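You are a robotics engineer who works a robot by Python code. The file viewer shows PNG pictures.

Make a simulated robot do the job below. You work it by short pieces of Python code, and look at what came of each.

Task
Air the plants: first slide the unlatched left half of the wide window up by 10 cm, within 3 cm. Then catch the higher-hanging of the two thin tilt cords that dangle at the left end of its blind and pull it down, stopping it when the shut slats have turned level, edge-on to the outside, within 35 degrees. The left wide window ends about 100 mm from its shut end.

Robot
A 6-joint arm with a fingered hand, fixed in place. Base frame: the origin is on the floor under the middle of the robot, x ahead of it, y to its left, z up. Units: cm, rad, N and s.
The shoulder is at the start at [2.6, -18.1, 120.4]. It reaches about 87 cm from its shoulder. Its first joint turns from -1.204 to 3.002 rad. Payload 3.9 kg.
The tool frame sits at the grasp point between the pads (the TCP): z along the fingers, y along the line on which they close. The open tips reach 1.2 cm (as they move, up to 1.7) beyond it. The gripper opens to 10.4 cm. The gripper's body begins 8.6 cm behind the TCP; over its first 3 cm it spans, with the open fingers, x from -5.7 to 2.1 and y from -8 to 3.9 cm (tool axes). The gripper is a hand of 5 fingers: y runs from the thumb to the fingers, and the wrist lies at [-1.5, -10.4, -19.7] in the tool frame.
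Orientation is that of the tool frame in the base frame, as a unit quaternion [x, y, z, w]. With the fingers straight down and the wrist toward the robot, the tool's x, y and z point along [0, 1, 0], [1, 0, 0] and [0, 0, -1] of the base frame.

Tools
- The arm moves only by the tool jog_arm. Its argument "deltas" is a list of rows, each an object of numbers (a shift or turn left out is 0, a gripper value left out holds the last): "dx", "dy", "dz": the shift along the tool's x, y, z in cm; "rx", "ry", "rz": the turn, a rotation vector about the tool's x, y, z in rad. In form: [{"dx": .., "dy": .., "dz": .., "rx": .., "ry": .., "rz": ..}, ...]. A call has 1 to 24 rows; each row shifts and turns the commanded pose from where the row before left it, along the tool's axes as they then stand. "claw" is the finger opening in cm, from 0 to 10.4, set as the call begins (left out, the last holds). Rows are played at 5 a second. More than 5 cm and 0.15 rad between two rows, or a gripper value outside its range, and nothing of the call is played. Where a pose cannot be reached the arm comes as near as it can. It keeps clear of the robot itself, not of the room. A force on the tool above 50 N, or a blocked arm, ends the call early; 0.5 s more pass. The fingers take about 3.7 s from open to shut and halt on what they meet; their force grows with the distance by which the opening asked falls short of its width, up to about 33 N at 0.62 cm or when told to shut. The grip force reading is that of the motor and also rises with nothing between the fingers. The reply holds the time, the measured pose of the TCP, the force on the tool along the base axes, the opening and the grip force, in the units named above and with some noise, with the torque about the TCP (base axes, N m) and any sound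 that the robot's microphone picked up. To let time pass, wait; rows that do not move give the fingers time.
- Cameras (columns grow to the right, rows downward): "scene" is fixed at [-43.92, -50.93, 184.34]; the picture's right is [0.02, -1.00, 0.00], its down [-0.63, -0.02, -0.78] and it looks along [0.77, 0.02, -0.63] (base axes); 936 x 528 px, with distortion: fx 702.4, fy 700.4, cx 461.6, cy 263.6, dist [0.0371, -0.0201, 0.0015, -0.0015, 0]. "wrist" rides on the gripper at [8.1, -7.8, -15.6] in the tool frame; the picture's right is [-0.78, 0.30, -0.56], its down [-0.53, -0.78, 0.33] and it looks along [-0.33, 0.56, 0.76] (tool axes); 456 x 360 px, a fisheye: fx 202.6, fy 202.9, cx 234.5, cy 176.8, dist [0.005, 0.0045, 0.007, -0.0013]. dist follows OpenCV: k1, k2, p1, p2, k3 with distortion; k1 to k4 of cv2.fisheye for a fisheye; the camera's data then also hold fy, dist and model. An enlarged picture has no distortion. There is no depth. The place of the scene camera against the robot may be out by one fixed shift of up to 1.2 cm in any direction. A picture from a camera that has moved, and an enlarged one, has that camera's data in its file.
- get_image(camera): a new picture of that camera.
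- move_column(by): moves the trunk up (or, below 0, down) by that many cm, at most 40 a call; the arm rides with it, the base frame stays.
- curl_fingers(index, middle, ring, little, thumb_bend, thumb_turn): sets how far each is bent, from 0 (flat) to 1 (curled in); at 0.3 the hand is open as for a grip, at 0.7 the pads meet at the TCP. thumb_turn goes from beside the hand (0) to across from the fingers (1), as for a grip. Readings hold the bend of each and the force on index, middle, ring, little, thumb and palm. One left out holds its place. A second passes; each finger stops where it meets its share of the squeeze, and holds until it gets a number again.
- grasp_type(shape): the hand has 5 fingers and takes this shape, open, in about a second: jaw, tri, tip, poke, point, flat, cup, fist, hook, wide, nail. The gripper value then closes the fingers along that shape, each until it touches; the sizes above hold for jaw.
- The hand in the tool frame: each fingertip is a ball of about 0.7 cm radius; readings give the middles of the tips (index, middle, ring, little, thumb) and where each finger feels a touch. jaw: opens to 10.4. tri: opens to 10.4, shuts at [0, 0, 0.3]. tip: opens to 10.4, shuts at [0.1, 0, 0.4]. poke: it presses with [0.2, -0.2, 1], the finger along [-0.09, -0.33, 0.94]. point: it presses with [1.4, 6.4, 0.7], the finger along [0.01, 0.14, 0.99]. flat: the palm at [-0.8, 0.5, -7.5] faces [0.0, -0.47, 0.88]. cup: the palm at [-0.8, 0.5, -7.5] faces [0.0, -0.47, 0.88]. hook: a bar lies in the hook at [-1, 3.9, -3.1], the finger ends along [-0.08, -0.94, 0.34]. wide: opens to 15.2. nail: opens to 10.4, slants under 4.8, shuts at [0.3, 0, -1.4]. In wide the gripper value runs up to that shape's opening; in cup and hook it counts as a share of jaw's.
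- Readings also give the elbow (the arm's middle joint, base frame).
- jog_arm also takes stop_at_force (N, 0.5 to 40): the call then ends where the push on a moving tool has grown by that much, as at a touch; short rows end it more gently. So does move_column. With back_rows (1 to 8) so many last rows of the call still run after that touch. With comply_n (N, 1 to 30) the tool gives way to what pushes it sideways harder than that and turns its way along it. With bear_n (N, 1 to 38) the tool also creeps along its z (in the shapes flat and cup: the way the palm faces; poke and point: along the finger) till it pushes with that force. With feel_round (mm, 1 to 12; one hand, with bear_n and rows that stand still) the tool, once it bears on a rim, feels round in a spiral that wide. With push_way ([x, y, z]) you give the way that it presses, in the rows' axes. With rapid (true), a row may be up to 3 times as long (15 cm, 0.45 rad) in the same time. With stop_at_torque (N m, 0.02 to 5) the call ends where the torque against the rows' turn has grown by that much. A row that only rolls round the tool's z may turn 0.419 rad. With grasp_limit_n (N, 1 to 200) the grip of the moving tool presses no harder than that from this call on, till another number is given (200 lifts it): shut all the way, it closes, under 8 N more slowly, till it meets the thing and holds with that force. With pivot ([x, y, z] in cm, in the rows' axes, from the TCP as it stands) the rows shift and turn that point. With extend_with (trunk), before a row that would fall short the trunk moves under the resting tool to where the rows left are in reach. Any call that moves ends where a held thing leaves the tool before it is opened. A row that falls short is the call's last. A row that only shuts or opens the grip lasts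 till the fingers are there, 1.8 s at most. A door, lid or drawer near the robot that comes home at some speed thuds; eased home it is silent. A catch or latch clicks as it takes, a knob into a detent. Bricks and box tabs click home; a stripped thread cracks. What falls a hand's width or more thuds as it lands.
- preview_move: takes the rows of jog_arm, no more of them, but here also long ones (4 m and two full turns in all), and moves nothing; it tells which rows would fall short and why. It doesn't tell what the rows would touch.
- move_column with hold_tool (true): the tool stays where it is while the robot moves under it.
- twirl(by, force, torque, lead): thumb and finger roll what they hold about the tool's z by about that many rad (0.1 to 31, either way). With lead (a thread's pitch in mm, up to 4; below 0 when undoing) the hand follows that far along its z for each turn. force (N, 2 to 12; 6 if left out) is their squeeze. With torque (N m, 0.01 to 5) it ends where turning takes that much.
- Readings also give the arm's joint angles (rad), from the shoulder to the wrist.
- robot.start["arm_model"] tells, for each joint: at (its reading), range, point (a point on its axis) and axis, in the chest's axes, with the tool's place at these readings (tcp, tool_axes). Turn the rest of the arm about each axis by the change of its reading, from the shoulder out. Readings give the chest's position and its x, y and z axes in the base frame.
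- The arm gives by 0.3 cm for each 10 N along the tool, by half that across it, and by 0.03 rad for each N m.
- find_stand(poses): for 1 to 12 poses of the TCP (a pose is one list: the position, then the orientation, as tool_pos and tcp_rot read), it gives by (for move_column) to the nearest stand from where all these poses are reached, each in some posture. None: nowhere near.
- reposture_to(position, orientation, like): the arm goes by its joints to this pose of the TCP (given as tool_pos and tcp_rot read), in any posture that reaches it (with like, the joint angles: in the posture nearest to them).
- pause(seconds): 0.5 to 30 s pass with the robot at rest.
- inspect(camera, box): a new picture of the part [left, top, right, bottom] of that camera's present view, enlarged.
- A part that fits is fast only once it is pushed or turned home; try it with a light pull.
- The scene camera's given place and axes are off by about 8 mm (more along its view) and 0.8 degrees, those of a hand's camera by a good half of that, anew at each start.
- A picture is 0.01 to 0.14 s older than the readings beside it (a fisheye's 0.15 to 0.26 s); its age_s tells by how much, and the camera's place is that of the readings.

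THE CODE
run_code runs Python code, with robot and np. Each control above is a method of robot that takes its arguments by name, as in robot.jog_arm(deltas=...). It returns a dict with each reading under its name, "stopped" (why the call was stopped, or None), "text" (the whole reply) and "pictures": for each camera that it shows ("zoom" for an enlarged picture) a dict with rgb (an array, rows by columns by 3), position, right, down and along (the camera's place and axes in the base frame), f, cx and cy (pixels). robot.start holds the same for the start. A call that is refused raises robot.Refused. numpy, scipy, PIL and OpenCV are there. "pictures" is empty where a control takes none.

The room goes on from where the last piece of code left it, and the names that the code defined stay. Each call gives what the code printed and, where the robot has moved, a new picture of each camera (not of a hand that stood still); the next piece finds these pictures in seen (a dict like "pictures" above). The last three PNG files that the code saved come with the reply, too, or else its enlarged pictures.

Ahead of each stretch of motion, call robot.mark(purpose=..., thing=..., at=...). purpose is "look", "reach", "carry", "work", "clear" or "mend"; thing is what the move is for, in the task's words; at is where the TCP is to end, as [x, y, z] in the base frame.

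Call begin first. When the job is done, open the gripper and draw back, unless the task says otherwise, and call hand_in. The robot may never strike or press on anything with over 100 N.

Request:
begin()

```text
The code runs in /workdir/runs/start0.
t: 0.0
tool_pos: [33.36, -36.48, 126.9]
tcp_rot: [0.707, 0.708, 0.0, 0.0]
wrist_force: [0.5, 0.1, 0.0]
moment: [0.0, -0.01, 0.03]
opening: 10.36
finger_force: 0.1
shape: jaw
bend: [0.3, 0.3, 0.3, 0.3, 0.3, 0.97]
finger forces: [0.1, 0.0, 0.0, 0.1, 0.0, 0.0]
fingertips: [[0.55, 5.82, 0.3], [-1.23, 5.91, 0.37], [-2.82, 5.94, 0.02], [-4.26, 5.62, -1.89], [0.01, -5.92, 0.24]]
joint angles: [0.702, 2.129, 0.0, 2.236, 2.025, -1.236, 0.586]
elbow: [-5.6, -46.01, 136.04]
trunk travel left (down, up): [-31.0, 14.8]
chest position: [-1.44, -0.45, 120.56]
chest axes: [[0.9983, 0.0002, -0.0584], [0.0, 1.0, 0.0036], [0.0584, -0.0036, 0.9983]]
at 0 s; pictures: scene, wrist
```

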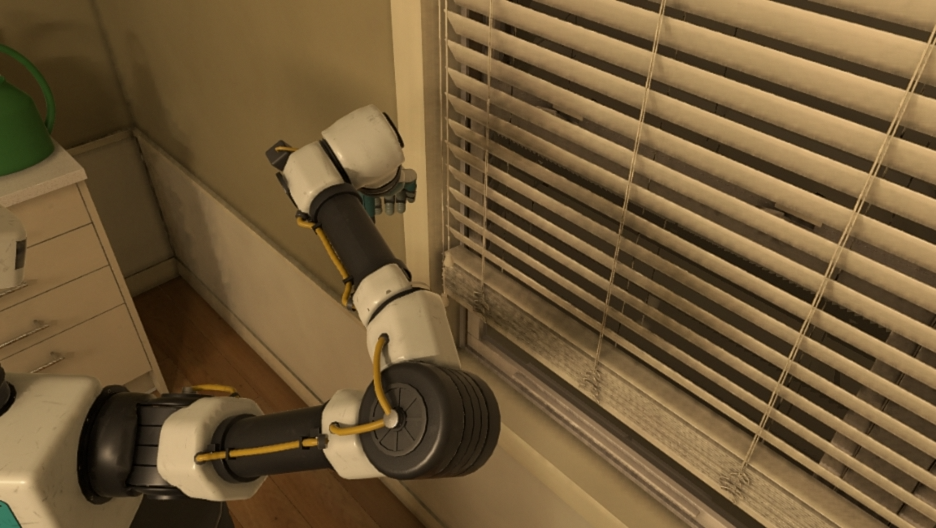

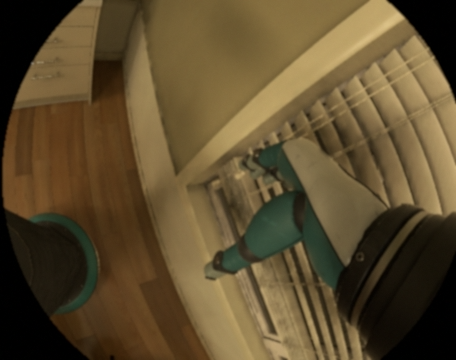

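```python
import json
print({k:(v if k!='pictures' else None) for k,v in robot.start.items()})
for c,p in robot.start['pictures'].items():
    print(c,{k:v for k,v in p.items() if k!='rgb'})
r=robot.inspect(camera='scene',box=[400,0,620,280])
print({k:v for k,v in r['pictures']['zoom'].items() if k!='rgb'}, r['pictures']['zoom']['rgb'].shape)
r=robot.inspect(camera='scene',box=[420,230,780,528])
r=robot.inspect(camera='wrist',box=[170,110,330,350])
```

```text
{'stopped': None, 'text': 't: 0.0\ntool_pos: [33.36, -36.48, 126.9]\ntcp_rot: [0.707, 0.708, 0.0, 0.0]\nwrist_force: [0.5, 0.1, 0.0]\nmoment: [0.0, -0.01, 0.03]\nopening: 10.36\nfinger_force: 0.1\nshape: jaw\nbend: [0.3, 0.3, 0.3, 0.3, 0.3, 0.97]\nfinger forces: [0.1, 0.0, 0.0, 0.1, 0.0, 0.0]\nfingertips: [[0.55, 5.82, 0.3], [-1.23, 5.91, 0.37], [-2.82, 5.94, 0.02], [-4.26, 5.62, -1.89], [0.01, -5.92, 0.24]]\njoint angles: [0.702, 2.129, 0.0, 2.236, 2.025, -1.236, 0.586]\nelbow: [-5.6, -46.01, 136.04]\ntrunk travel left (down, up): [-31.0, 14.8]\nchest position: [-1.44, -0.45, 120.56]\nchest axes: [[0.9983, 0.0002, -0.0584], [0.0, 1.0, 0.0036], [0.0584, -0.0036, 0.9983]]', 't': 0.0, 'tool_pos': [33.36, -36.48, 126.9], 'tcp_rot': [0.707, 0.708, 0.0, 0.0], 'wrist_force': [0.5, 0.1, 0.0], 'moment': [0.0, -0.01, 0.03], 'opening': 10.36, 'finger_force': 0.1, 'shape': 'jaw', 'bend': [0.3, 0.3, 0.3, 0.3, 0.3, 0.97], 'finger forces': [0.1, 0.0, 0.0, 0.1, 0.0, 0.0], 'fingertips': [[0.55, 5.82, 0.3], [-1.23, 5.91, 0.37], [-2.82, 5.94, 0.02], [-4.26, 5.62, -1.89], [0.01, -5.92, 0.24]], 'joint angles': [0.702, 2.129, 0.0, 2.236, 2.025, -1.236, 0.586], 'elbow': [-5.6, -46.01, 136.04], 'trunk travel left (down, up)': [-31.0, 14.8], 'chest position': [-1.44, -0.45, 120.56], 'chest axes': [[0.9983, 0.0002, -0.0584], [0.0, 1.0, 0.0036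], [0.0584, -0.0036, 0.9983]], 'pictures': None, 'arm_model': {'at': [0.70162, 2.1293, 0.0, 2.23612, 2.02423, -1.23622, 0.58695], 'range': [[-1.15192, 2.96706], [-0.40143, 2.56563], [0.0, 0.0], [0.03491, 2.51327], [-2.86234, 2.86234], [-2.00713, 2.00713], [-3.00197, 3.00197]], 'point': [[4.02, -10.73, 0.15], [4.02, -17.7, 0.17], [0.62, -26.1, 4.22], [-5.02, -45.7, 15.6], [3.46, -42.61, 20.23], [22.81, -36.93, 27.74], [26.37, -36.96, 23.55]], 'axis': [[-0.0002, -1.0, 0.0036], [-0.764, -0.0022, -0.6452], [0.0, 0.0, 0.0], [-0.5471, 0.5323, 0.646], [0.8122, 0.5243, 0.2558], [0.4217, -0.8307, 0.3635], [0.6474, -0.0049, -0.7622]], 'slides': [False, False, False, False, False, False, False], 'tcp': [34.38, -35.55, 8.65], 'tool_axes': [[0.0005, 1.0, -0.006], [0.9983, -0.0001, 0.0583], [0.0583, -0.006, -0.9983]]}}
scene {'position': array([-43.92, -50.93, 184.34]), 'right': array([ 0.0239, -0.9997,  0.    ]), 'down': array([-0.6316, -0.0151, -0.7752]), 'along': array([ 0.7749,  0.0186, -0.6318]), 'f': 702.4, 'cx': 461.6, 'cy': 263.6, 'fy': 700.4, 'dist': array([ 0.0371, -0.0201,  0.0015, -0.0015,  0.    ]), 'model': 'radial', 'age_s': 0.037}
wrist {'position': array([ 25.56, -28.4 , 142.41]), 'right': array([ 0.2957, -0.7768,  0.5559]), 'down': array([-0.7769, -0.5342, -0.3333]), 'along': array([ 0.5558, -0.3333, -0.7615]), 'f': 202.6, 'cx': 234.5, 'cy': 176.8, 'fy': 202.9, 'dist': array([ 0.005 ,  0.0045,  0.007 , -0.0013]), 'model': 'fisheye', 'age_s': 0.251}
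{'position': array([-43.92, -50.93, 184.34]), 'right': array([ 0.0239, -0.9997,  0.    ]), 'down': array([-0.6316, -0.0151, -0.7752]), 'along': array([ 0.7749,  0.0186, -0.6318]), 'f': 1318.8, 'cx': 377.1, 'cy': 494.7, 'age_s': 0.037} (526, 936, 3)
at 0 s; pictures: 002_zoom.png, 003_zoom.png, 004_zoom.png
```

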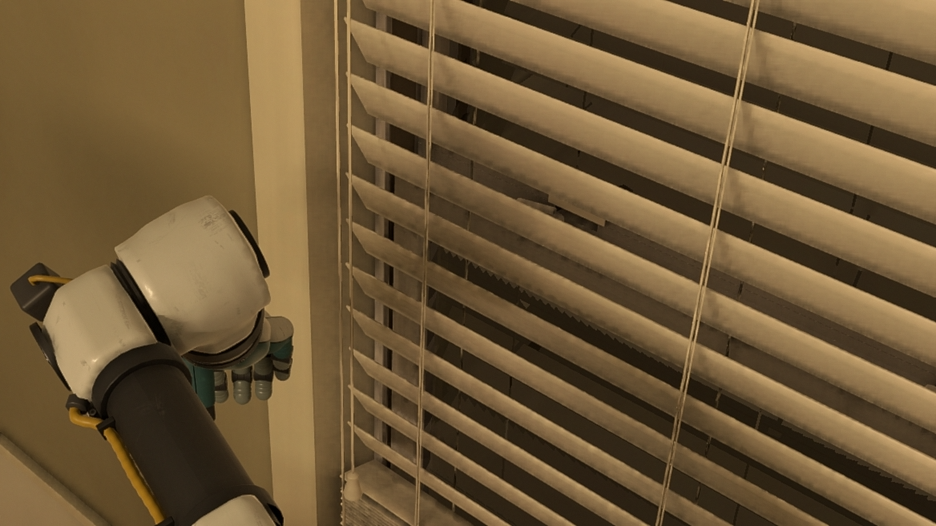

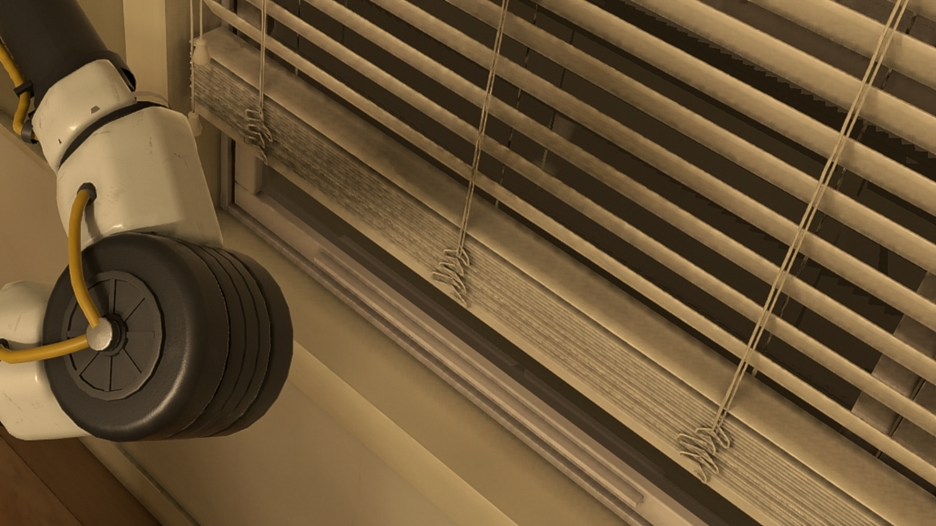

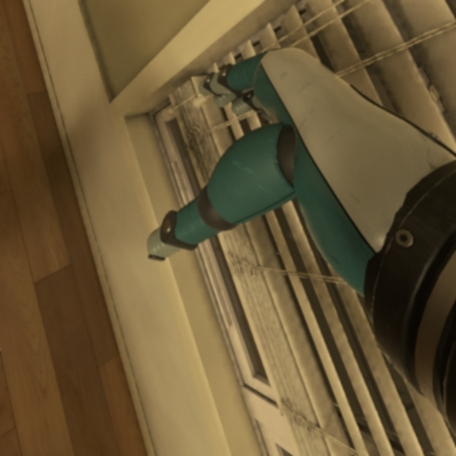

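```python
import cv2
from PIL import Image
from scipy.spatial.transform import Rotation as Rot
def ray(p,u,v):
    K=np.array([[p['f'],0,p['cx']],[0,p.get('fy',p['f']),p['cy']],[0,0,1.]])
    pt=np.array([[[u,v]]],float)
    if p.get('model')=='fisheye':
        x,y=(u-p['cx'])/K[0,0],(v-p['cy'])/K[1,1]
        td=np.hypot(x,y); th=td; k=p['dist']
        for _ in range(30):
            th=td/(1+k[0]*th**2+k[1]*th**4+k[2]*th**6+k[3]*th**8)
        d=np.array([np.sin(th)*x/td,np.sin(th)*y/td,np.cos(th)])
    elif p.get('model')=='radial':
        x,y=cv2.undistortPoints(pt,K,np.array(p['dist']))[0,0]; d=np.array([x,y,1])
    else:
        d=np.array([(u-p['cx'])/K[0,0],(v-p['cy'])/K[1,1],1])
    w=d[0]*np.array(p['right'])+d[1]*np.array(p['down'])+d[2]*np.array(p['along'])
    return np.array(p['position'],float),w/np.linalg.norm(w)
def proj(p,P):
    P=np.atleast_2d(P)-p['position']
    c=np.stack([P@p['right'],P@p['down'],P@p['along']],1)
    fx,fy=p['f'],p.get('fy',p['f'])
    if p.get('model')=='fisheye':
        r=np.hypot(c[:,0],c[:,1]); th=np.arctan2(r,c[:,2]); k=p['dist']
        td=th*(1+k[0]*th**2+k[1]*th**4+k[2]*th**6+k[3]*th**8)
        x,y=td*c[:,0]/r,td*c[:,1]/r
    else:
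        x,y=c[:,0]/c[:,2],c[:,1]/c[:,2]
        if p.get('model')=='radial':
            k1,k2,p1,p2,k3=p['dist']; r2=x*x+y*y; s=1+k1*r2+k2*r2**2+k3*r2**3
            x,y=x*s+2*p1*x*y+p2*(r2+2*x*x), y*s+p1*(r2+2*y*y)+2*p2*x*y
    return np.stack([fx*x+p['cx'],fy*y+p['cy']],1)
def tri(*rs):
    A=np.zeros((3,3));b=np.zeros(3)
    for o,d in rs:
        M=np.eye(3)-np.outer(d,d);A+=M;b+=M@o
    X=np.linalg.solve(A,b)
    return X,[round(float(np.linalg.norm(np.cross(X-o,d))),2) for o,d in rs]
def save(rgb,name,gain=1.0,gamma=1.0,scale=1):
    a=(np.clip((np.asarray(rgb)/255.)**gamma*gain,0,1)*255).astype(np.uint8)
    if scale!=1: a=cv2.resize(a,None,fx=scale,fy=scale,interpolation=cv2.INTER_CUBIC)
    Image.fromarray(a).save(name)
S0=robot.start['pictures']['scene'];W0=robot.start['pictures']['wrist']
Za=robot.inspect(camera='scene',box=[410,245,590,385])['pictures']['zoom']
Zb=robot.inspect(camera='scene',box=[600,430,760,528])['pictures']['zoom']
Zc=robot.inspect(camera='wrist',box=[180,140,270,230])['pictures']['zoom']
save(Za['rgb'],'a.png',1.3,0.8);save(Zb['rgb'],'b.png',1.3,0.8);save(Zc['rgb'],'c.png',1.3,0.9,2)
print({k:v for k,v in Zc.items() if k!='rgb'})
```

```text
{'position': array([ 25.56, -28.4 , 142.41]), 'right': array([ 0.2957, -0.7768,  0.5559]), 'down': array([-0.7769, -0.5342, -0.3333]), 'along': array([ 0.5558, -0.3333, -0.7615]), 'f': 985.0, 'cx': 277.5, 'cy': 185.0, 'age_s': 0.251}
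at 0 s; pictures: a.png, b.png, c.png
```

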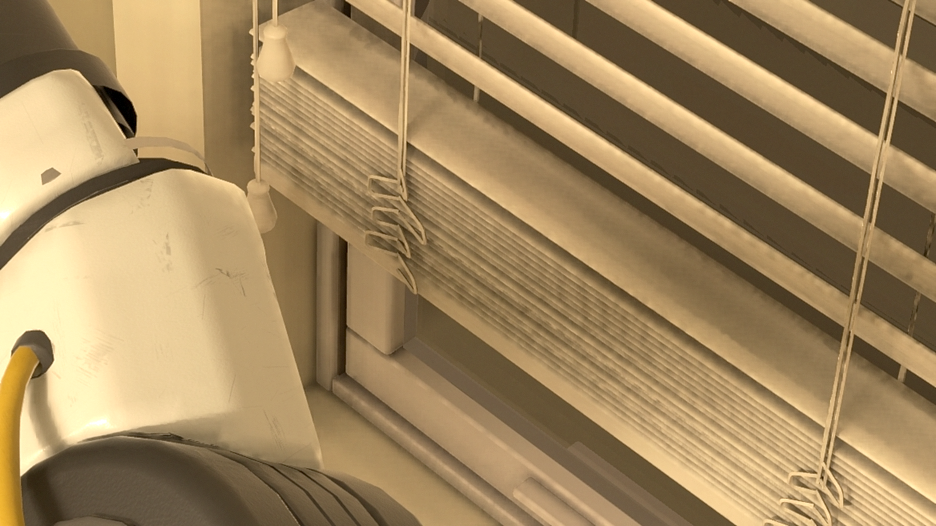

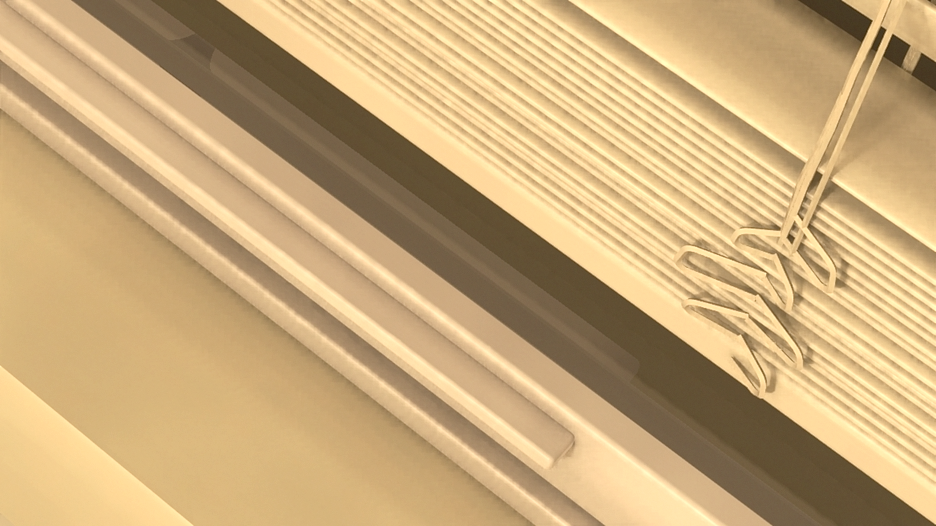

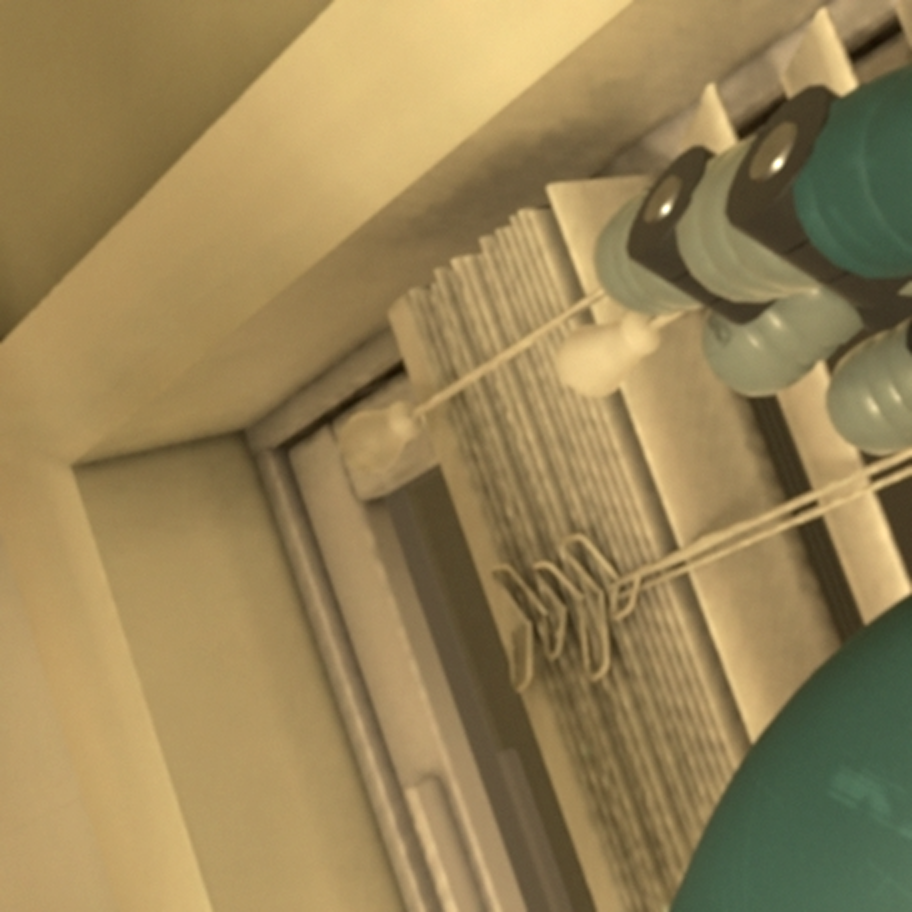

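```python
def h(u,v): return ((u-0.5)/2,(v-0.5)/2)
F={'hi':((275,58),(604,358)),'hi_top':((275,27),(650,325)),'lo':((261,208),(378,440)),'lo_top':((258,182),(415,412)),'barL':((514,491),(407,790)),'corner':((316,385),(245,430)),'stile':((388,353),(368,500)),'lad':((403,185),(615,585)),'loop':((415,292),(520,690)),'slatc':((260,26),(548,185))}
for k,(a,b) in F.items():
    X,e=tri(ray(Za,*a),ray(Zc,*h(*b)));print(k,X.round(1),e)
Zd=robot.inspect(camera='wrist',box=[225,265,315,355])['pictures']['zoom']
save(Zd['rgb'],'d.png',1.3,0.9,2)
print({k:v for k,v in Zd.items() if k!='rgb'})
Ze=robot.inspect(camera='scene',box=[440,320,780,528])['pictures']['zoom']
save(Ze['rgb'],'e.png',1.3,0.9)
```

```text
hi [ 54.4 -46.2 104.7] [0.13, 0.13]
hi_top [ 54.7 -46.2 106.4] [0.07, 0.07]
lo [ 55.2 -45.2  94.1] [0.27, 0.27]
lo_top [ 55.5 -45.2  95.8] [0.09, 0.09]
barL [ 54.5 -59.   74.1] [0.2, 0.2]
corner [ 66.8 -47.7  69.5] [0.08, 0.08]
stile [ 63.7 -52.   75.5] [0.05, 0.05]
lad [ 53.3 -52.4  97.6] [0.2, 0.2]
loop [ 51.4 -53.2  92.2] [0.09, 0.09]
slatc [ 62.3 -44.9 100.2] [0.42, 0.42]
{'position': array([ 25.56, -28.4 , 142.41]), 'right': array([ 0.2957, -0.7768,  0.5559]), 'down': array([-0.7769, -0.5342, -0.3333]), 'along': array([ 0.5558, -0.3333, -0.7615]), 'f': 559.5, 'cx': 83.7, 'cy': -260.0, 'age_s': 0.251}
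at 0 s; pictures: d.png, e.png
```

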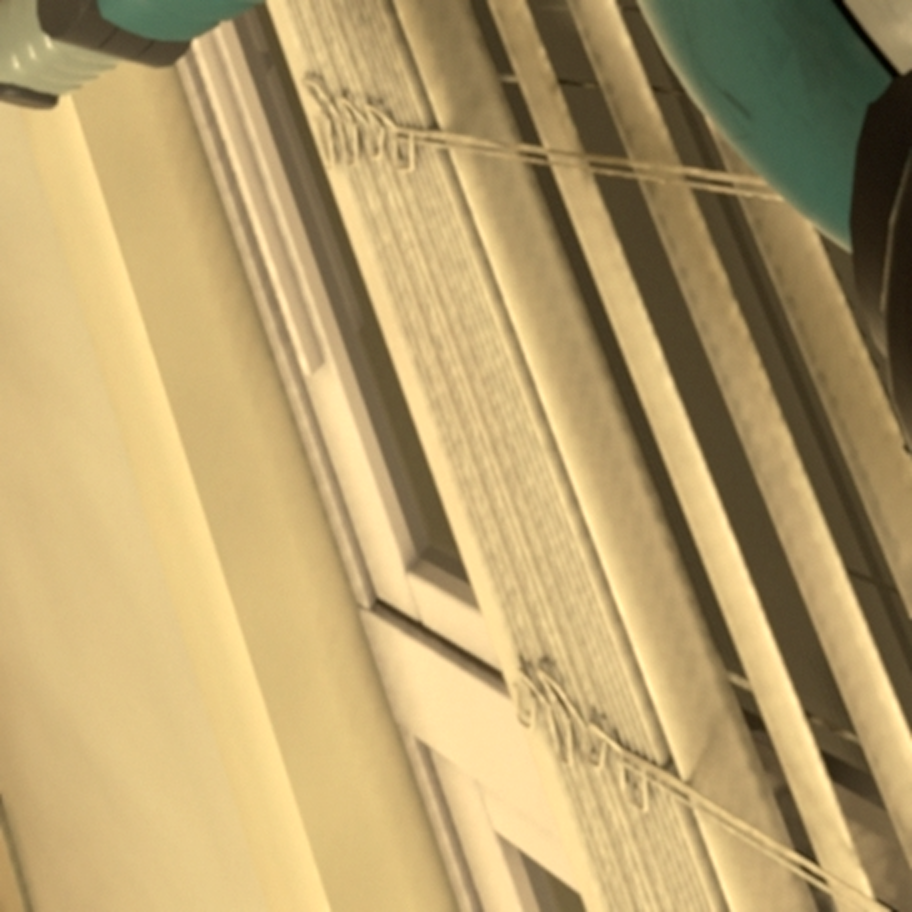

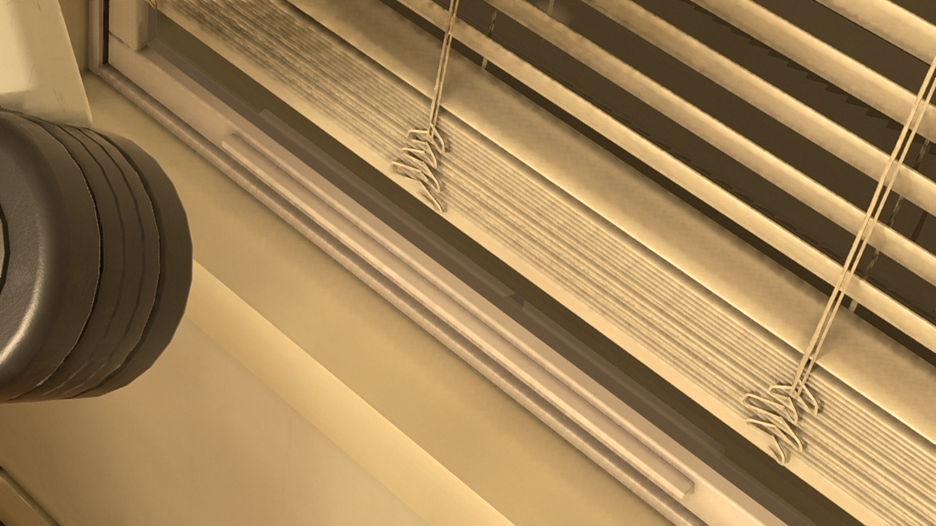

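```python
for k,(pa,a,b) in {'barR_front':(Zb,(550,466),(309,376)),'barR_back':(Zb,(574,440),(326,362)),'lad3':(Ze,(795,392),(390,131)),'lad2':(Ze,(432,132),(390,131)),'loop3':(Ze,(785,462),(330,166))}.items():
    X,e=tri(ray(pa,*a),ray(Zd,*h(*b)));print(k,X.round(1),e)
def atz(r,z):
    o,d=r;return o+d*(z-o[2])/d[2]
# directions of long horizontal lines in each camera
def ldir(r1,r2):
    n=np.cross(r1[1],r2[1]);d=np.cross(n,[0,0,1]);d/=np.linalg.norm(d);
    if d[0]<0:d=-d
    return np.degrees(np.arctan2(d[1],d[0])),n/np.linalg.norm(n)
print(ldir(ray(Za,514,491),ray(Zb,550,466)))
print(ldir(ray(Zc,*h(407,790)),ray(Zd,*h(309,376))))
print(ldir(ray(Ze,193,260),ray(Ze,514,525)))
print(ldir(ray(Zc,*h(74,466)),ray(Zd,*h(328,910))))
for z in (69,70,71,72):
    print(z,atz(ray(Ze,193,260),z).round(1),atz(ray(Ze,514,525),z).round(1),atz(ray(Zc,*h(74,466)),z).round(1),atz(ray(Zd,*h(328,910)),z).round(1))
```

```text
barR_front [ 23.5 -89.5  74.2] [0.09, 0.09]
barR_back [ 24.4 -90.5  74.3] [0.16, 0.16]
lad3 [  41.2 -105.3   60.9] [0.13, 0.13]
lad2 [ 34.3 -70.7  97.9] [0.25, 0.25]
loop3 [  37.8 -104.6   55.6] [0.31, 0.31]
(np.float64(44.17388165437102), array([-0.57726807,  0.59415945, -0.56012153]))
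(np.float64(45.0707664812221), array([-0.60391643,  0.60242646, -0.52188821]))
(np.float64(44.41883926463165), array([-0.60397694,  0.61635541, -0.50528988]))
(np.float64(44.5836984244373), array([-0.63414948,  0.64343234, -0.42877648]))
69 [ 46.7 -56.7  69. ] [ 24.1 -78.8  69. ] [ 61.4 -42.   69. ] [  -0.6 -103.1   69. ]
70 [ 45.9 -56.7  70. ] [ 23.5 -78.6  70. ] [ 60.9 -41.8  70. ] [  -0.2 -102.1   70. ]
71 [ 45.1 -56.6  71. ] [ 22.9 -78.3  71. ] [ 60.4 -41.6  71. ] [ 1.00e-01 -1.01e+02  7.10e+01]
72 [ 44.3 -56.6  72. ] [ 22.3 -78.1  72. ] [ 59.9 -41.5  72. ] [   0.5 -100.    72. ]
at 0 s; pictures: none, as the robot has not moved
```

```python
ang=np.radians(44.6)
T=np.array([np.cos(ang),np.sin(ang),0]);N=np.array([np.sin(ang),-np.cos(ang),0]);U=np.array([0,0,1.])
def W(s,d,z): return s*T+d*N+z*U
def w(P): P=np.asarray(P,float); return np.stack([P@T,P@N,P@U],-1)
am=robot.start['arm_model']
q0=np.array(am['at']);rng=np.array(am['range']);pts=np.array(am['point']);axs=np.array(am['axis'])
def fk(q,cp,ca):
    R=np.eye(3);t=np.zeros(3);J=[]
    for i in range(7):
        J.append(R@pts[i]+t)
        if np.linalg.norm(axs[i])<.5: continue
        Ri=Rot.from_rotvec(axs[i]/np.linalg.norm(axs[i])*(q[i]-q0[i])).as_matrix()
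        t=t+R@(pts[i]-Ri@pts[i]);R=R@Ri
    C=np.array(ca).T
    return C@(R@np.array(am['tcp'])+t)+cp, C@R@np.array(am['tool_axes']).T, np.array(J)@C.T+cp
from scipy.optimize import least_squares
idx=[0,1,3,4,5,6]
def ik(P,R,cp,ca,qi):
    def f(x):
        q=np.zeros(7);q[idx]=x
        p,r,_=fk(q,cp,ca)
        return np.r_[p-P,30*Rot.from_matrix(r@R.T).as_rotvec()]
    s=least_squares(f,np.clip(np.array(qi)[idx],rng[idx,0]+1e-3,rng[idx,1]-1e-3),bounds=(rng[idx,0],rng[idx,1]))
    q=np.zeros(7);q[idx]=s.x
    return q,np.linalg.norm(s.fun)
def allik(P,R,cp,ca,n=25):
    out=[];g=np.random.default_rng(0)
    for _ in range(n):
        q,e=ik(P,R,cp,ca,g.uniform(rng[:,0],rng[:,1]))
        if e<.05 and not any(np.abs(q-o).max()<.05 for o in out): out.append(q)
    return out
cp0=np.array(robot.start['chest position']);ca0=robot.start['chest axes']
print(fk(q0,cp0,ca0))
def Rzy(z,y):
    z=z/np.linalg.norm(z);y=y-z*(y@z);y/=np.linalg.norm(y);return np.stack([np.cross(y,z),y,z],1)
def pose(P,R): return [float(x) for x in list(P)+list(Rot.from_matrix(R).as_quat())]
def Rup(a): a=np.radians(a); return Rzy(N*np.cos(a)-U*np.sin(a),-U)
def Rdn(a): a=np.radians(a); return Rzy(N*np.cos(a)-U*np.sin(a),U)
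for name,R in (('up15',Rup(15)),('dn35',Rdn(35))):
    print(name,robot.find_stand(poses=[pose(W(-24,70,75),R),pose(W(-24,81,74),R),pose(W(-24,81,85),R)])['text'])
    for dz in (0,-10,-20):
        for P in (W(-24,81,74),W(-24,81,84)):
            for q in allik(P,R,cp0+[0,0,dz],ca0,12):
                J=fk(q,cp0+[0,0,dz],ca0)[2]
                print(' ',dz,P[2],q.round(2),'elbow',w(J[3]).round(0),'wrist',w(J[5]).round(0))
```

```text
(array([ 33.386714, -36.024264, 127.059523]), array([[ 1.48750000e-04,  1.00000761e+00, -9.98300000e-05],
       [ 1.00002170e+00, -1.10220000e-04, -2.39446000e-03],
       [-2.41900000e-03, -1.00190000e-04, -1.00002921e+00]]), array([[  2.581926, -11.179736, 120.436349],
       [  2.583094, -18.149808, 120.431223],
       [ -0.574606, -26.565068, 124.642658],
       [ -5.540426, -46.207164, 136.262128],
       [  3.19555 , -43.132136, 140.400149],
       [ 22.951239, -37.475302, 146.78779 ],
       [ 26.260491, -37.489506, 142.396901]]))
up15 by: 0.0
  0 74.0 [ 0.14  0.98  0.    0.7  -2.09  0.52  0.07] elbow [-27.  37. 102.] wrist [-23.  65.  89.]
  0 74.0 [ 0.09  0.84  0.    1.03  0.52 -0.65 -2.53] elbow [-26.  35.  98.] wrist [-22.  65.  89.]
  0 84.0 [-0.13  1.28  0.    1.03 -1.99  0.62  0.41] elbow [-32.  38. 111.] wrist [-23.  65.  99.]
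  0 84.0 [-0.21  1.17  0.    1.39  0.67 -0.74 -2.21] elbow [-33.  36. 107.] wrist [-22.  65.  99.]
  0 84.0 [-1.05  1.76  0.    1.3   0.26 -0.19 -0.96] elbow [-29.  43. 121.] wrist [-22.  65.  99.]
  -10 74.0 [-0.13  1.28  0.    1.03 -1.99  0.62  0.41] elbow [-32.  38. 101.] wrist [-23.  65.  89.]
  -10 74.0 [-0.21  1.17  0.    1.39  0.67 -0.74 -2.21] elbow [-33.  36.  97.] wrist [-22.  65.  89.]
  -10 74.0 [-1.05  1.76  0.    1.3   0.26 -0.19 -0.96] elbow [-29.  43. 111.] wrist [-22.  65.  89.]
dn35 by: None
  0 74.0 [ 0.39  0.8   0.    0.08 -2.62 -0.8  -2.73] elbow [-20.  39. 100.] wrist [-26.  59.  77.]
  0 74.0 [ 0.15  0.71  0.    0.73  1.2   0.6  -0.31] elbow [-22.  34.  96.] wrist [-26.  59.  77.]
  0 84.0 [-0.2   1.    0.    0.88 -1.66 -0.6   2.97] elbow [-32.  33. 102.] wrist [-26.  59.  87.]
  -10 74.0 [-0.2   1.    0.    0.88 -1.66 -0.6   2.97] elbow [-32.  33.  92.] wrist [-26.  59.  77.]
at 0 s; pictures: scene, wrist
```

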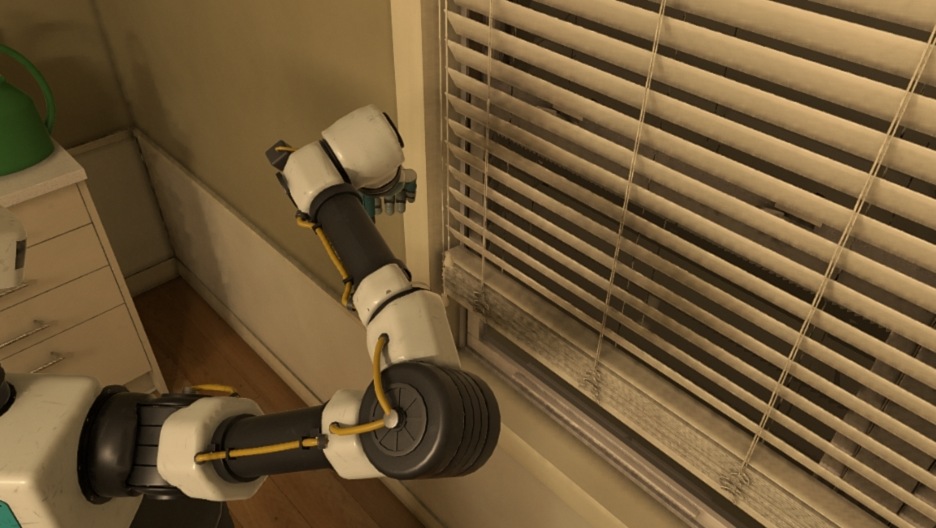

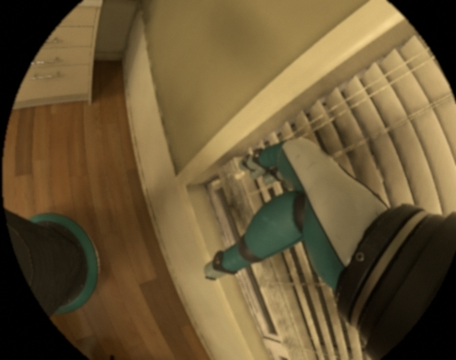

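```python
Zf=robot.inspect(camera='scene',box=[400,225,500,313])['pictures']['zoom']
save(Zf['rgb'],'f.png',1.4,0.9)
Zg=robot.inspect(camera='scene',box=[440,310,560,398])['pictures']['zoom']
save(Zg['rgb'],'g.png',1.7,0.9)
Zh=robot.inspect(camera='scene',box=[400,0,560,130])['pictures']['zoom']
save(Zh['rgb'],'h.png',1.4,0.9)
```

```text
at 0 s; pictures: f.png, g.png, h.png
```

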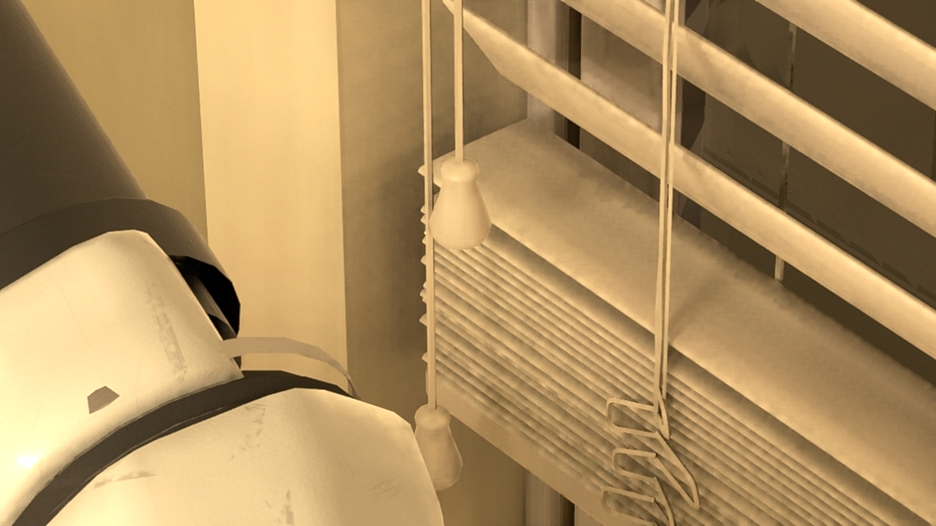

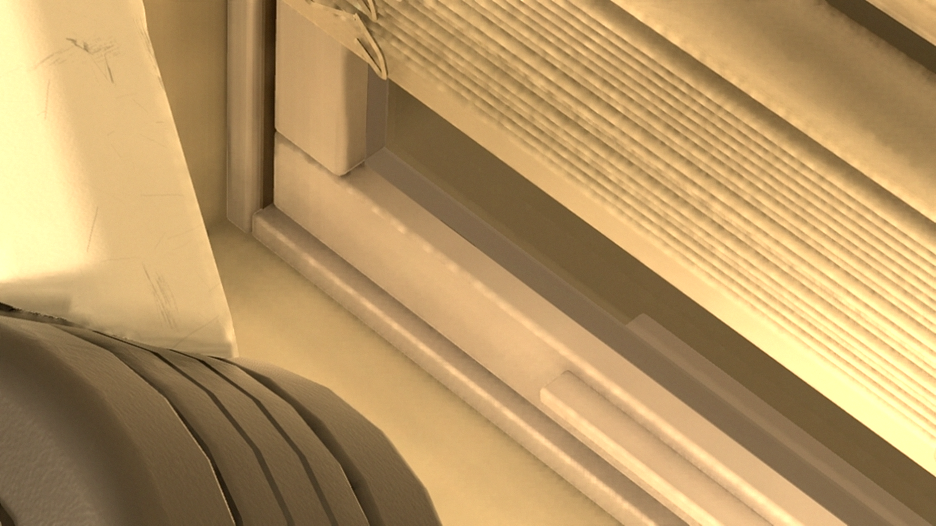

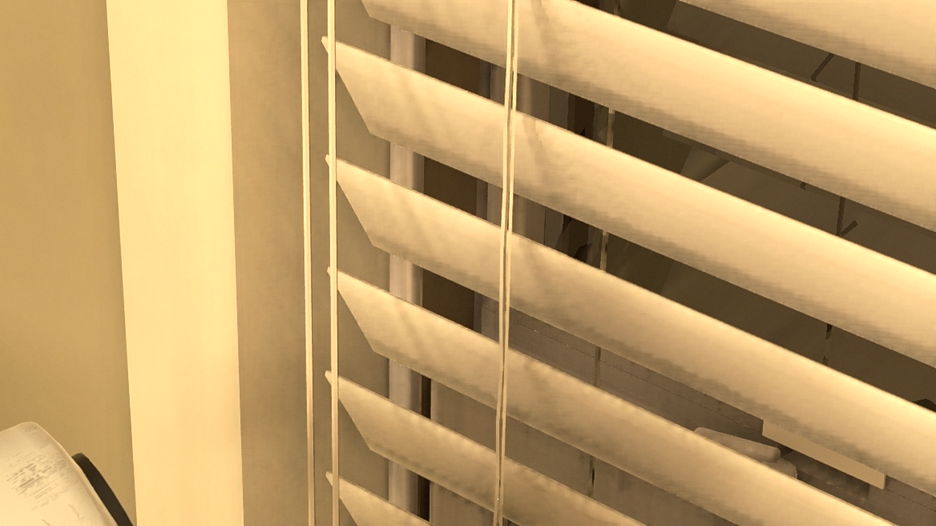

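```python
cur=dict(robot.start)
def PR(r=None):
    r=r or cur
    return np.array(r['tool_pos'],float),Rot.from_quat(r['tcp_rot']).as_matrix()
TIP=np.array([-1.2,5.9,0.35])
R1=Rot.from_rotvec(U*np.radians(-3)).as_matrix()@Rup(-2)
ft=np.array(cur['fingertips'])
print(w((ft-TIP)@R1.T).round(2))
P1=W(-24,70,74.5)-R1@TIP
hand=np.array([[0.6,6.6,1],[-4.3,6.4,-1.2],[4.9,0,-5],[8.1,-7.8,-15.6],[11,-7.8,-15.6],[-1.5,-10.4,-19.7],[0,-6,1]])
sols=allik(P1,R1,cp0,ca0)
for q in sols: print(q.round(2))
for P in (W(-24,80.7,72.3),W(-24,80.7,83)):
    for q in allik(P-R1@TIP,R1,cp0,ca0): print('  ',q.round(2))
q1=min(sols,key=lambda q:np.abs(q-[0,1,0,1.5,.6,-.8,-2.3]).sum())
pl=None
for a in np.linspace(0,1,13):
    q=q0+(q1-q0)*a
    p,R,J=fk(q,cp0,ca0)
    H=w(hand@R.T+p)
    print(round(a,2),w(p).round(0),'maxd',H[:,1].max().round(1),'elbow',w(J[3]).round(0),'wr',w(J[5]).round(0), None if pl is None else (np.linalg.norm(p-pl).round(1),Rot.from_matrix(Rl.T@R).magnitude().__round__(2)))
    pl,Rl=p,R
```

```text
[[-1.740e+00 -1.400e-01  8.000e-02]
 [ 3.000e-02  2.000e-02 -1.000e-02]
 [ 1.630e+00 -2.400e-01 -5.000e-02]
 [ 3.170e+00 -2.090e+00  2.000e-01]
 [-1.180e+00 -5.900e-01  1.181e+01]]
[-0.79  1.16  0.    1.57 -0.45 -0.66 -0.94]
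   [-0.12  1.09  0.    1.05 -2.78  0.38  1.04]
   [-0.12  0.85  0.    1.1  -0.14 -0.41 -1.78]
0.0 [ -2.  49. 127.] maxd 56.6 elbow [-36.  29. 136.] wr [-10.  43. 147.] None
0.08 [ -1.  55. 126.] maxd 62.1 elbow [-35.  32. 135.] wr [ -9.  47. 145.] (np.float64(6.0), 0.17)
0.17 [ -1.  60. 123.] maxd 67.1 elbow [-34.  35. 133.] wr [ -8.  50. 142.] (np.float64(6.0), 0.17)
0.25 [ -1.  65. 120.] maxd 71.6 elbow [-33.  37. 131.] wr [ -7.  54. 138.] (np.float64(5.9), 0.17)
0.33 [ -2.  70. 117.] maxd 75.4 elbow [-32.  39. 129.] wr [ -7.  57. 134.] (np.float64(5.8), 0.18)
0.42 [ -4.  74. 113.] maxd 78.5 elbow [-32.  40. 126.] wr [ -7.  59. 129.] (np.float64(5.7), 0.19)
0.5 [ -6.  76. 108.] maxd 80.6 elbow [-32.  40. 123.] wr [ -7.  60. 124.] (np.float64(5.7), 0.21)
0.58 [ -9.  78. 104.] maxd 81.6 elbow [-32.  40. 120.] wr [ -8.  61. 118.] (np.float64(5.6), 0.23)
0.67 [-12.  79.  99.] maxd 81.5 elbow [-33.  40. 117.] wr [-10.  60. 112.] (np.float64(5.6), 0.25)
0.75 [-15.  78.  94.] maxd 80.2 elbow [-34.  38. 114.] wr [-12.  59. 106.] (np.float64(5.7), 0.26)
0.83 [-18.  76.  90.] maxd 78.1 elbow [-35.  36. 112.] wr [-15.  57. 100.] (np.float64(6.0), 0.28)
0.92 [-22.  74.  85.] maxd 74.9 elbow [-36.  34. 110.] wr [-19.  54.  95.] (np.float64(6.4), 0.3)
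1.0 [-25.  69.  80.] maxd 70.6 elbow [-38.  31. 109.] wr [-23.  49.  90.] (np.float64(7.0), 0.31)
at 0 s; pictures: none, as the robot has not moved
```

```python
def smin(q,cp,ca):
    p,R,_=fk(q,cp,ca);Jm=[]
    for i in idx:
        qq=q.copy();qq[i]+=1e-4;p2,R2,_=fk(qq,cp,ca)
        Jm.append(np.r_[(p2-p)/30,Rot.from_matrix(R2@R.T).as_rotvec()-Rot.from_matrix(R@R.T).as_rotvec()]/1e-4)
    return np.linalg.svd(np.array(Jm))[1][-1]*np.sign(np.linalg.det(np.array(Jm)))
import time
t0=time.time()
for dz in (0,-15,-28):
  for a in (0,-12,-25,-38):
    for s in (-24,-14):
        R=Rup(a);cp=cp0+[0,0,dz]
        th=np.radians(min(20,max(20,0)) if a>-8 else 12-a)
        tip=np.array([-1.2,3.1+8.4*np.sin(th),-7.5+8.4*np.cos(th)])
        q=np.array([-0.12,0.85,0,1.1,-0.14 if dz==0 else 1.0,-0.6,-1.78]);o=[]
        for d,z in ((80.7,72.3),(80.7,77),(80.7,83),(70,83),(70,74)):
            q,e=ik(W(s,d,z)-R@tip,R,cp,ca0,q);o.append((round(e,1),round(float(smin(q,cp,ca0)),3)))
            if z==83 and d>80: qq=q
        print(dz,a,s,[(float(x),y) for x,y in o],qq.round(2))
print(time.time()-t0, smin(q0,cp0,ca0))
```

```text
0 0 -24 [(0.0, -0.189), (0.0, -0.173), (1.0, 0.0), (6.2, 0.0), (0.0, -0.078)] [-0.7   1.44  0.    1.38 -0.08 -0.43 -1.1 ]
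0 0 -14 [(0.0, -0.283), (0.0, -0.334), (0.0, -0.233), (1.4, 0.0), (0.0, -0.291)] [-0.1   0.98  0.    1.55  0.14 -0.84 -1.96]
0 -12 -24 [(0.0, -0.066), (0.0, -0.121), (0.0, -0.016), (4.0, 0.0), (0.0, -0.215)] [-0.77  1.41  0.    1.35 -0.59 -0.54 -0.62]
0 -12 -14 [(0.0, -0.136), (0.0, -0.215), (0.0, -0.263), (0.0, -0.076), (0.0, -0.251)] [-0.17  0.91  0.    1.49 -0.3  -0.7  -1.66]
0 -25 -24 [(0.0, -0.135), (0.0, -0.152), (0.0, -0.174), (1.7, 0.0), (0.0, -0.245)] [-0.56  1.18  0.    1.28 -0.95 -0.63 -0.59]
0 -25 -14 [(0.0, -0.144), (0.0, -0.167), (0.0, -0.223), (0.0, -0.214), (0.0, -0.243)] [-0.19  0.86  0.    1.38 -0.82 -0.63 -1.23]
0 -38 -24 [(0.0, -0.164), (0.0, -0.19), (0.0, -0.21), (0.0, -0.147), (0.0, -0.265)] [-0.44  1.05  0.    1.17 -1.32 -0.75 -0.41]
0 -38 -14 [(0.0, -0.185), (0.0, -0.202), (0.0, -0.225), (0.0, -0.308), (0.0, -0.275)] [-0.17  0.82  0.    1.25 -1.3  -0.69 -0.82]
-15 0 -24 [(3.6, 0.0), (5.9, 0.0), (7.9, 0.0), (14.3, 0.0), (10.2, 0.0)] [-0.15  1.44  0.    1.49  0.58 -0.88 -1.94]
-15 0 -14 [(0.0, -0.12), (1.0, 0.0), (2.6, 0.0), (7.4, 0.0), (4.4, 0.0)] [-0.12  1.4   0.    1.74  0.47 -1.04 -1.82]
-15 -12 -24 [(2.8, 0.0), (5.5, 0.0), (8.4, 0.0), (13.5, 0.0), (8.2, 0.0)] [-0.41  1.41  0.    1.47 -0.06 -0.74 -1.3 ]
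-15 -12 -14 [(0.0, -0.159), (0.8, 0.0), (3.1, 0.0), (6.8, 0.0), (3.0, 0.0)] [-0.28  1.37  0.    1.75  0.05 -0.97 -1.5 ]
-15 -25 -24 [(1.4, 0.0), (4.4, 0.0), (7.7, 0.0), (11.9, -0.0), (6.0, 0.0)] [-0.58  1.43  0.    1.42 -0.56 -0.83 -0.76]
-15 -25 -14 [(0.0, -0.221), (0.0, 0.0), (2.7, 0.0), (5.8, 0.0), (1.4, 0.0)] [-0.42  1.38  0.    1.71 -0.34 -0.97 -1.16]
-15 -38 -24 [(0.0, -0.117), (2.4, 0.0), (6.0, 0.0), (9.7, 0.0), (3.4, 0.0)] [-0.72  1.46  0.    1.38 -0.81 -1.04 -0.47]
-15 -38 -14 [(0.0, -0.251), (0.0, -0.182), (1.5, 0.0), (4.3, 0.0), (0.0, -0.119)] [-0.54  1.41  0.    1.67 -0.65 -1.07 -0.86]
-28 0 -24 [(8.2, 0.0), (8.3, 0.0), (7.3, -0.0), (13.8, 0.0), (15.1, 0.0)] [ 0.43  1.45  0.    1.49  0.85 -1.33 -2.41]
-28 0 -14 [(3.0, 0.0), (3.2, 0.0), (2.6, 0.0), (7.4, 0.0), (8.0, 0.0)] [ 0.31  1.41  0.    1.77  0.7  -1.37 -2.15]
-28 -12 -24 [(9.3, 0.0), (10.3, 0.0), (10.2, 0.0), (16.0, 0.0), (15.1, 0.0)] [ 0.27  1.42  0.    1.57  0.54 -1.18 -2.13]
-28 -12 -14 [(3.7, 0.0), (4.5, 0.0), (4.5, 0.0), (8.5, 0.0), (7.9, 0.0)] [ 0.19  1.37  0.    1.82  0.39 -1.27 -1.96]
-28 -25 -24 [(8.8, 0.0), (10.6, 0.0), (11.7, 0.0), (16.6, 0.0), (14.1, 0.0)] [ 0.02  1.39  0.    1.58  0.03 -1.02 -1.65]
-28 -25 -14 [(3.5, 0.0), (4.8, 0.0), (5.5, 0.0), (8.7, 0.0), (7.2, 0.0)] [ 0.04  1.35  0.    1.83  0.02 -1.17 -1.7 ]
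-28 -38 -24 [(7.2, 0.0), (9.5, 0.0), (11.6, 0.0), (16.2, 0.0), (12.2, 0.0)] [-0.24  1.42  0.    1.48 -0.52 -0.97 -1.05]
-28 -38 -14 [(2.5, 0.0), (4.2, 0.0), (5.6, 0.0), (8.6, 0.0), (6.1, 0.0)] [-0.13  1.36  0.    1.78 -0.37 -1.11 -1.37]
2.413227081298828 0.11931631453386099
at 0 s; pictures: none, as the robot has not moved
```

```python
axn=np.array([a/np.linalg.norm(a) if np.linalg.norm(a)>.5 else a for a in axs])
Ks=[np.array([[0,-a[2],a[1]],[a[2],0,-a[0]],[-a[1],a[0],0]]) for a in axn];K2=[k@k for k in Ks]
TA=Rot.from_matrix(np.array(am['tool_axes']).T).as_matrix();TC=np.array(am['tcp']);I3=np.eye(3)
def fkj(q,cp,ca):
    R=np.array(ca).T;t=np.array(cp,float);J=[];A=[]
    for i in idx:
        J.append(R@pts[i]+t);A.append(R@axn[i]);a=q[i]-q0[i]
        Ri=I3+np.sin(a)*Ks[i]+(1-np.cos(a))*K2[i]
        t=t+R@(pts[i]-Ri@pts[i]);R=R@Ri
    p=R@TC+t;J=np.array(J);A=np.array(A)
    return p,R@TA,J,np.c_[np.cross(A,p-J)/30,A].T
def rv(M):
    return Rot.from_matrix(M).as_rotvec()
def ik(P,R,cp,ca,qi,it=60):
    q=np.array(qi,float)
    for k in range(it):
        p,r,_,Jm=fkj(q,cp,ca);e=np.r_[(P-p)/30,rv(R@r.T)];n=np.linalg.norm(e)
        if n<1e-4:break
        dq=Jm.T@np.linalg.solve(Jm@Jm.T+(1e-4+.05*n*n)*np.eye(6),e)
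        dq*=min(1,.4/np.abs(dq).max())
        q[idx]=np.clip(q[idx]+dq,rng[idx,0],rng[idx,1])
    return q,n*30
def smin(q,cp,ca):
    Jm=fkj(q,cp,ca)[3];return float(np.linalg.svd(Jm)[1][-1]*np.sign(np.linalg.det(Jm)))
def fams(poses,cp,ca=ca0,n=20):
    for q in allik(*poses[0],cp,ca,n):
        o=[];qq=q
        for P,R in poses:
            qq,e=ik(P,R,cp,ca,qq);o.append('%.2f'%smin(qq,cp,ca) if e<.1 else 'X')
        print('    ',q.round(2),o,'elb',w(fkj(q,cp,ca)[2][2]).round(0))
def tipat(th): th=np.radians(th);return np.array([-1.2,3.1+8.35*np.sin(th),-7.5+8.35*np.cos(th)])
for dz in (6,0,-12):
    for a in (0,-20):
        R=Rup(a);tip=tipat(max(20,14-a));print('win',dz,a)
        fams([(W(-22,d,z)-R@tip,R) for d,z in ((80.7,72.3),(80.7,77),(80.7,83),(70,82),(70,74))],cp0+[0,0,dz])
def Rcord(phi,pit=0,roll=0):
    phi,pit,roll=np.radians([phi,pit,roll]);f=N*np.cos(phi)+T*np.sin(phi)
    return Rzy(f*np.cos(pit)-U*np.sin(pit),np.cross(f,U))@Rot.from_rotvec([0,0,roll]).as_matrix()
for dz in (10,0):
    for phi in (20,45):
        for pit in (0,30):
            R=Rcord(phi,pit);print('cord',dz,phi,pit)
            fams([(W(6.4,71.2,104.7),R),(W(6.4,71.2,98),R),(W(6.4,71.2,98)-8*R[:,2],R),(W(6.4,71.2,104.7)-8*R[:,2],R)],cp0+[0,0,dz])
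```

```text
win 6 0
     [ 0.09  0.88  0.    0.69 -2.33  0.16  0.28] ['0.04', '0.11', '0.14', 'X', 'X'] elb [-26.  35. 106.]
     [ 0.08  0.7   0.    0.82 -0.16 -0.24 -1.99] ['-0.11', '-0.20', '-0.21', 'X', 'X'] elb [-23.  32. 101.]
win 6 -20
     [ 0.07  0.77  0.    0.57 -2.16 -0.35  0.06] ['-0.11', '-0.11', '-0.14', '-0.26', '-0.19'] elb [-25.  33. 103.]
     [-0.    0.78  0.    1.01  2.13  0.37  2.04] ['0.13', '0.22', '0.27', '0.21', '0.29'] elb [-26.  32. 103.]
win 0 0
     [-0.09  1.08  0.    1.03 -2.61  0.36  0.82] ['0.12', '0.14', 'X', 'X', 'X'] elb [-31.  36. 104.]
     [-0.11  0.85  0.    1.15 -0.   -0.44 -1.96] ['-0.21', '-0.21', 'X', 'X', '-0.12'] elb [-29.  32.  98.]
win 0 -20
     [-0.14  0.84  0.    0.9  -1.48 -0.35 -0.49] ['-0.11', '-0.14', '-0.15', 'X', 'X'] elb [-29.  31.  98.]
     [-0.18  0.97  0.    1.27  2.52  0.5   1.87] ['0.24', '0.27', '0.12', 'X', 'X'] elb [-31.  33. 102.]
win -12 0
win -12 -20
     [-0.64  1.29  0.    1.4  -0.69 -0.65 -0.72] ['-0.08', 'X', 'X', 'X', 'X'] elb [-36.  35. 100.]
     [-0.74  1.67  0.    1.6   2.86  0.86  2.39] ['0.03', 'X', 'X', 'X', 'X'] elb [-31.  41. 109.]
cord 10 20 0
     [ 0.2   0.4   0.    1.81  2.14  1.21 -0.39] ['0.36', '0.33', '0.34', '0.33'] elb [-15.  29. 101.]
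cord 10 20 30
     [ 0.37  0.23  0.    1.61 -0.81 -1.37  2.32] ['-0.42', '-0.39', '-0.42', '-0.41'] elb [ -7.  29. 101.]
     [ 0.35  0.56  0.    1.87  2.67  1.6  -0.92] ['0.36', '0.40', '0.30', '0.25'] elb [-15.  35. 104.]
cord 10 45 0
     [-0.    0.77  0.    1.88  2.48  0.88 -0.21] ['0.35', '0.29', '0.31', '0.28'] elb [-26.  32. 106.]
cord 10 45 30
     [ 0.15  0.49  0.    1.83 -0.36 -1.11  2.16] ['-0.39', '-0.35', '-0.27', '-0.15'] elb [-18.  30. 102.]
     [-0.96  2.19  0.    1.92  0.05 -1.14 -2.39] ['0.33', 'X', '0.23', '0.13'] elb [-17.  46. 138.]
cord 0 20 0
     [ 0.29  0.53  0.    2.    2.34  1.39 -0.6 ] ['0.35', '0.36', '0.31', '0.26'] elb [-16.  33.  93.]
     [ 0.31  0.27  0.    1.65 -1.13 -1.14  2.78] ['-0.37', '-0.35', '-0.37', '-0.39'] elb [-9. 29. 90.]
cord 0 20 30
     [ 0.53  0.25  0.    1.74 -0.75 -1.55  2.09] ['-0.44', '-0.43', '-0.40', '-0.38'] elb [-4. 33. 93.]
     [ 0.52  0.64  0.    1.97  2.76  1.79 -1.07] ['0.31', '0.34', '0.23', 'X'] elb [-14.  39.  98.]
     [-0.74  2.55  0.    2.05  0.82 -1.3  -2.36] ['0.33', 'X', '0.26', '0.24'] elb [ -8.  43. 138.]
cord 0 45 0
     [ 0.07  0.6   0.    1.82 -0.75 -0.82  2.84] ['-0.28', 'X', 'X', 'X'] elb [-22.  30.  93.]
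     [-0.94  2.12  0.    1.91 -0.25 -1.46 -2.04] ['0.27', 'X', '0.22', '0.11'] elb [-19.  46. 127.]
     [ 0.06  1.03  0.    2.04  2.78  1.08 -0.27] ['0.30', '0.36', '0.22', '0.10'] elb [-29.  37. 103.]
cord 0 45 30
     [-0.59  2.01  0.    2.07  0.19 -1.15 -2.79] ['0.26', '0.30', 'X', 'X'] elb [-24.  44. 130.]
     [-0.6   2.52  0.    1.91 -2.58  0.93  0.52] ['-0.29', 'X', '-0.08', 'X'] elb [-11.  42. 140.]
     [ 0.31  0.59  0.    1.99 -0.2  -1.37  2.03] ['-0.28', '-0.35', '-0.08', 'X'] elb [-17.  35.  94.]
at 0 s; pictures: none, as the robot has not moved
```

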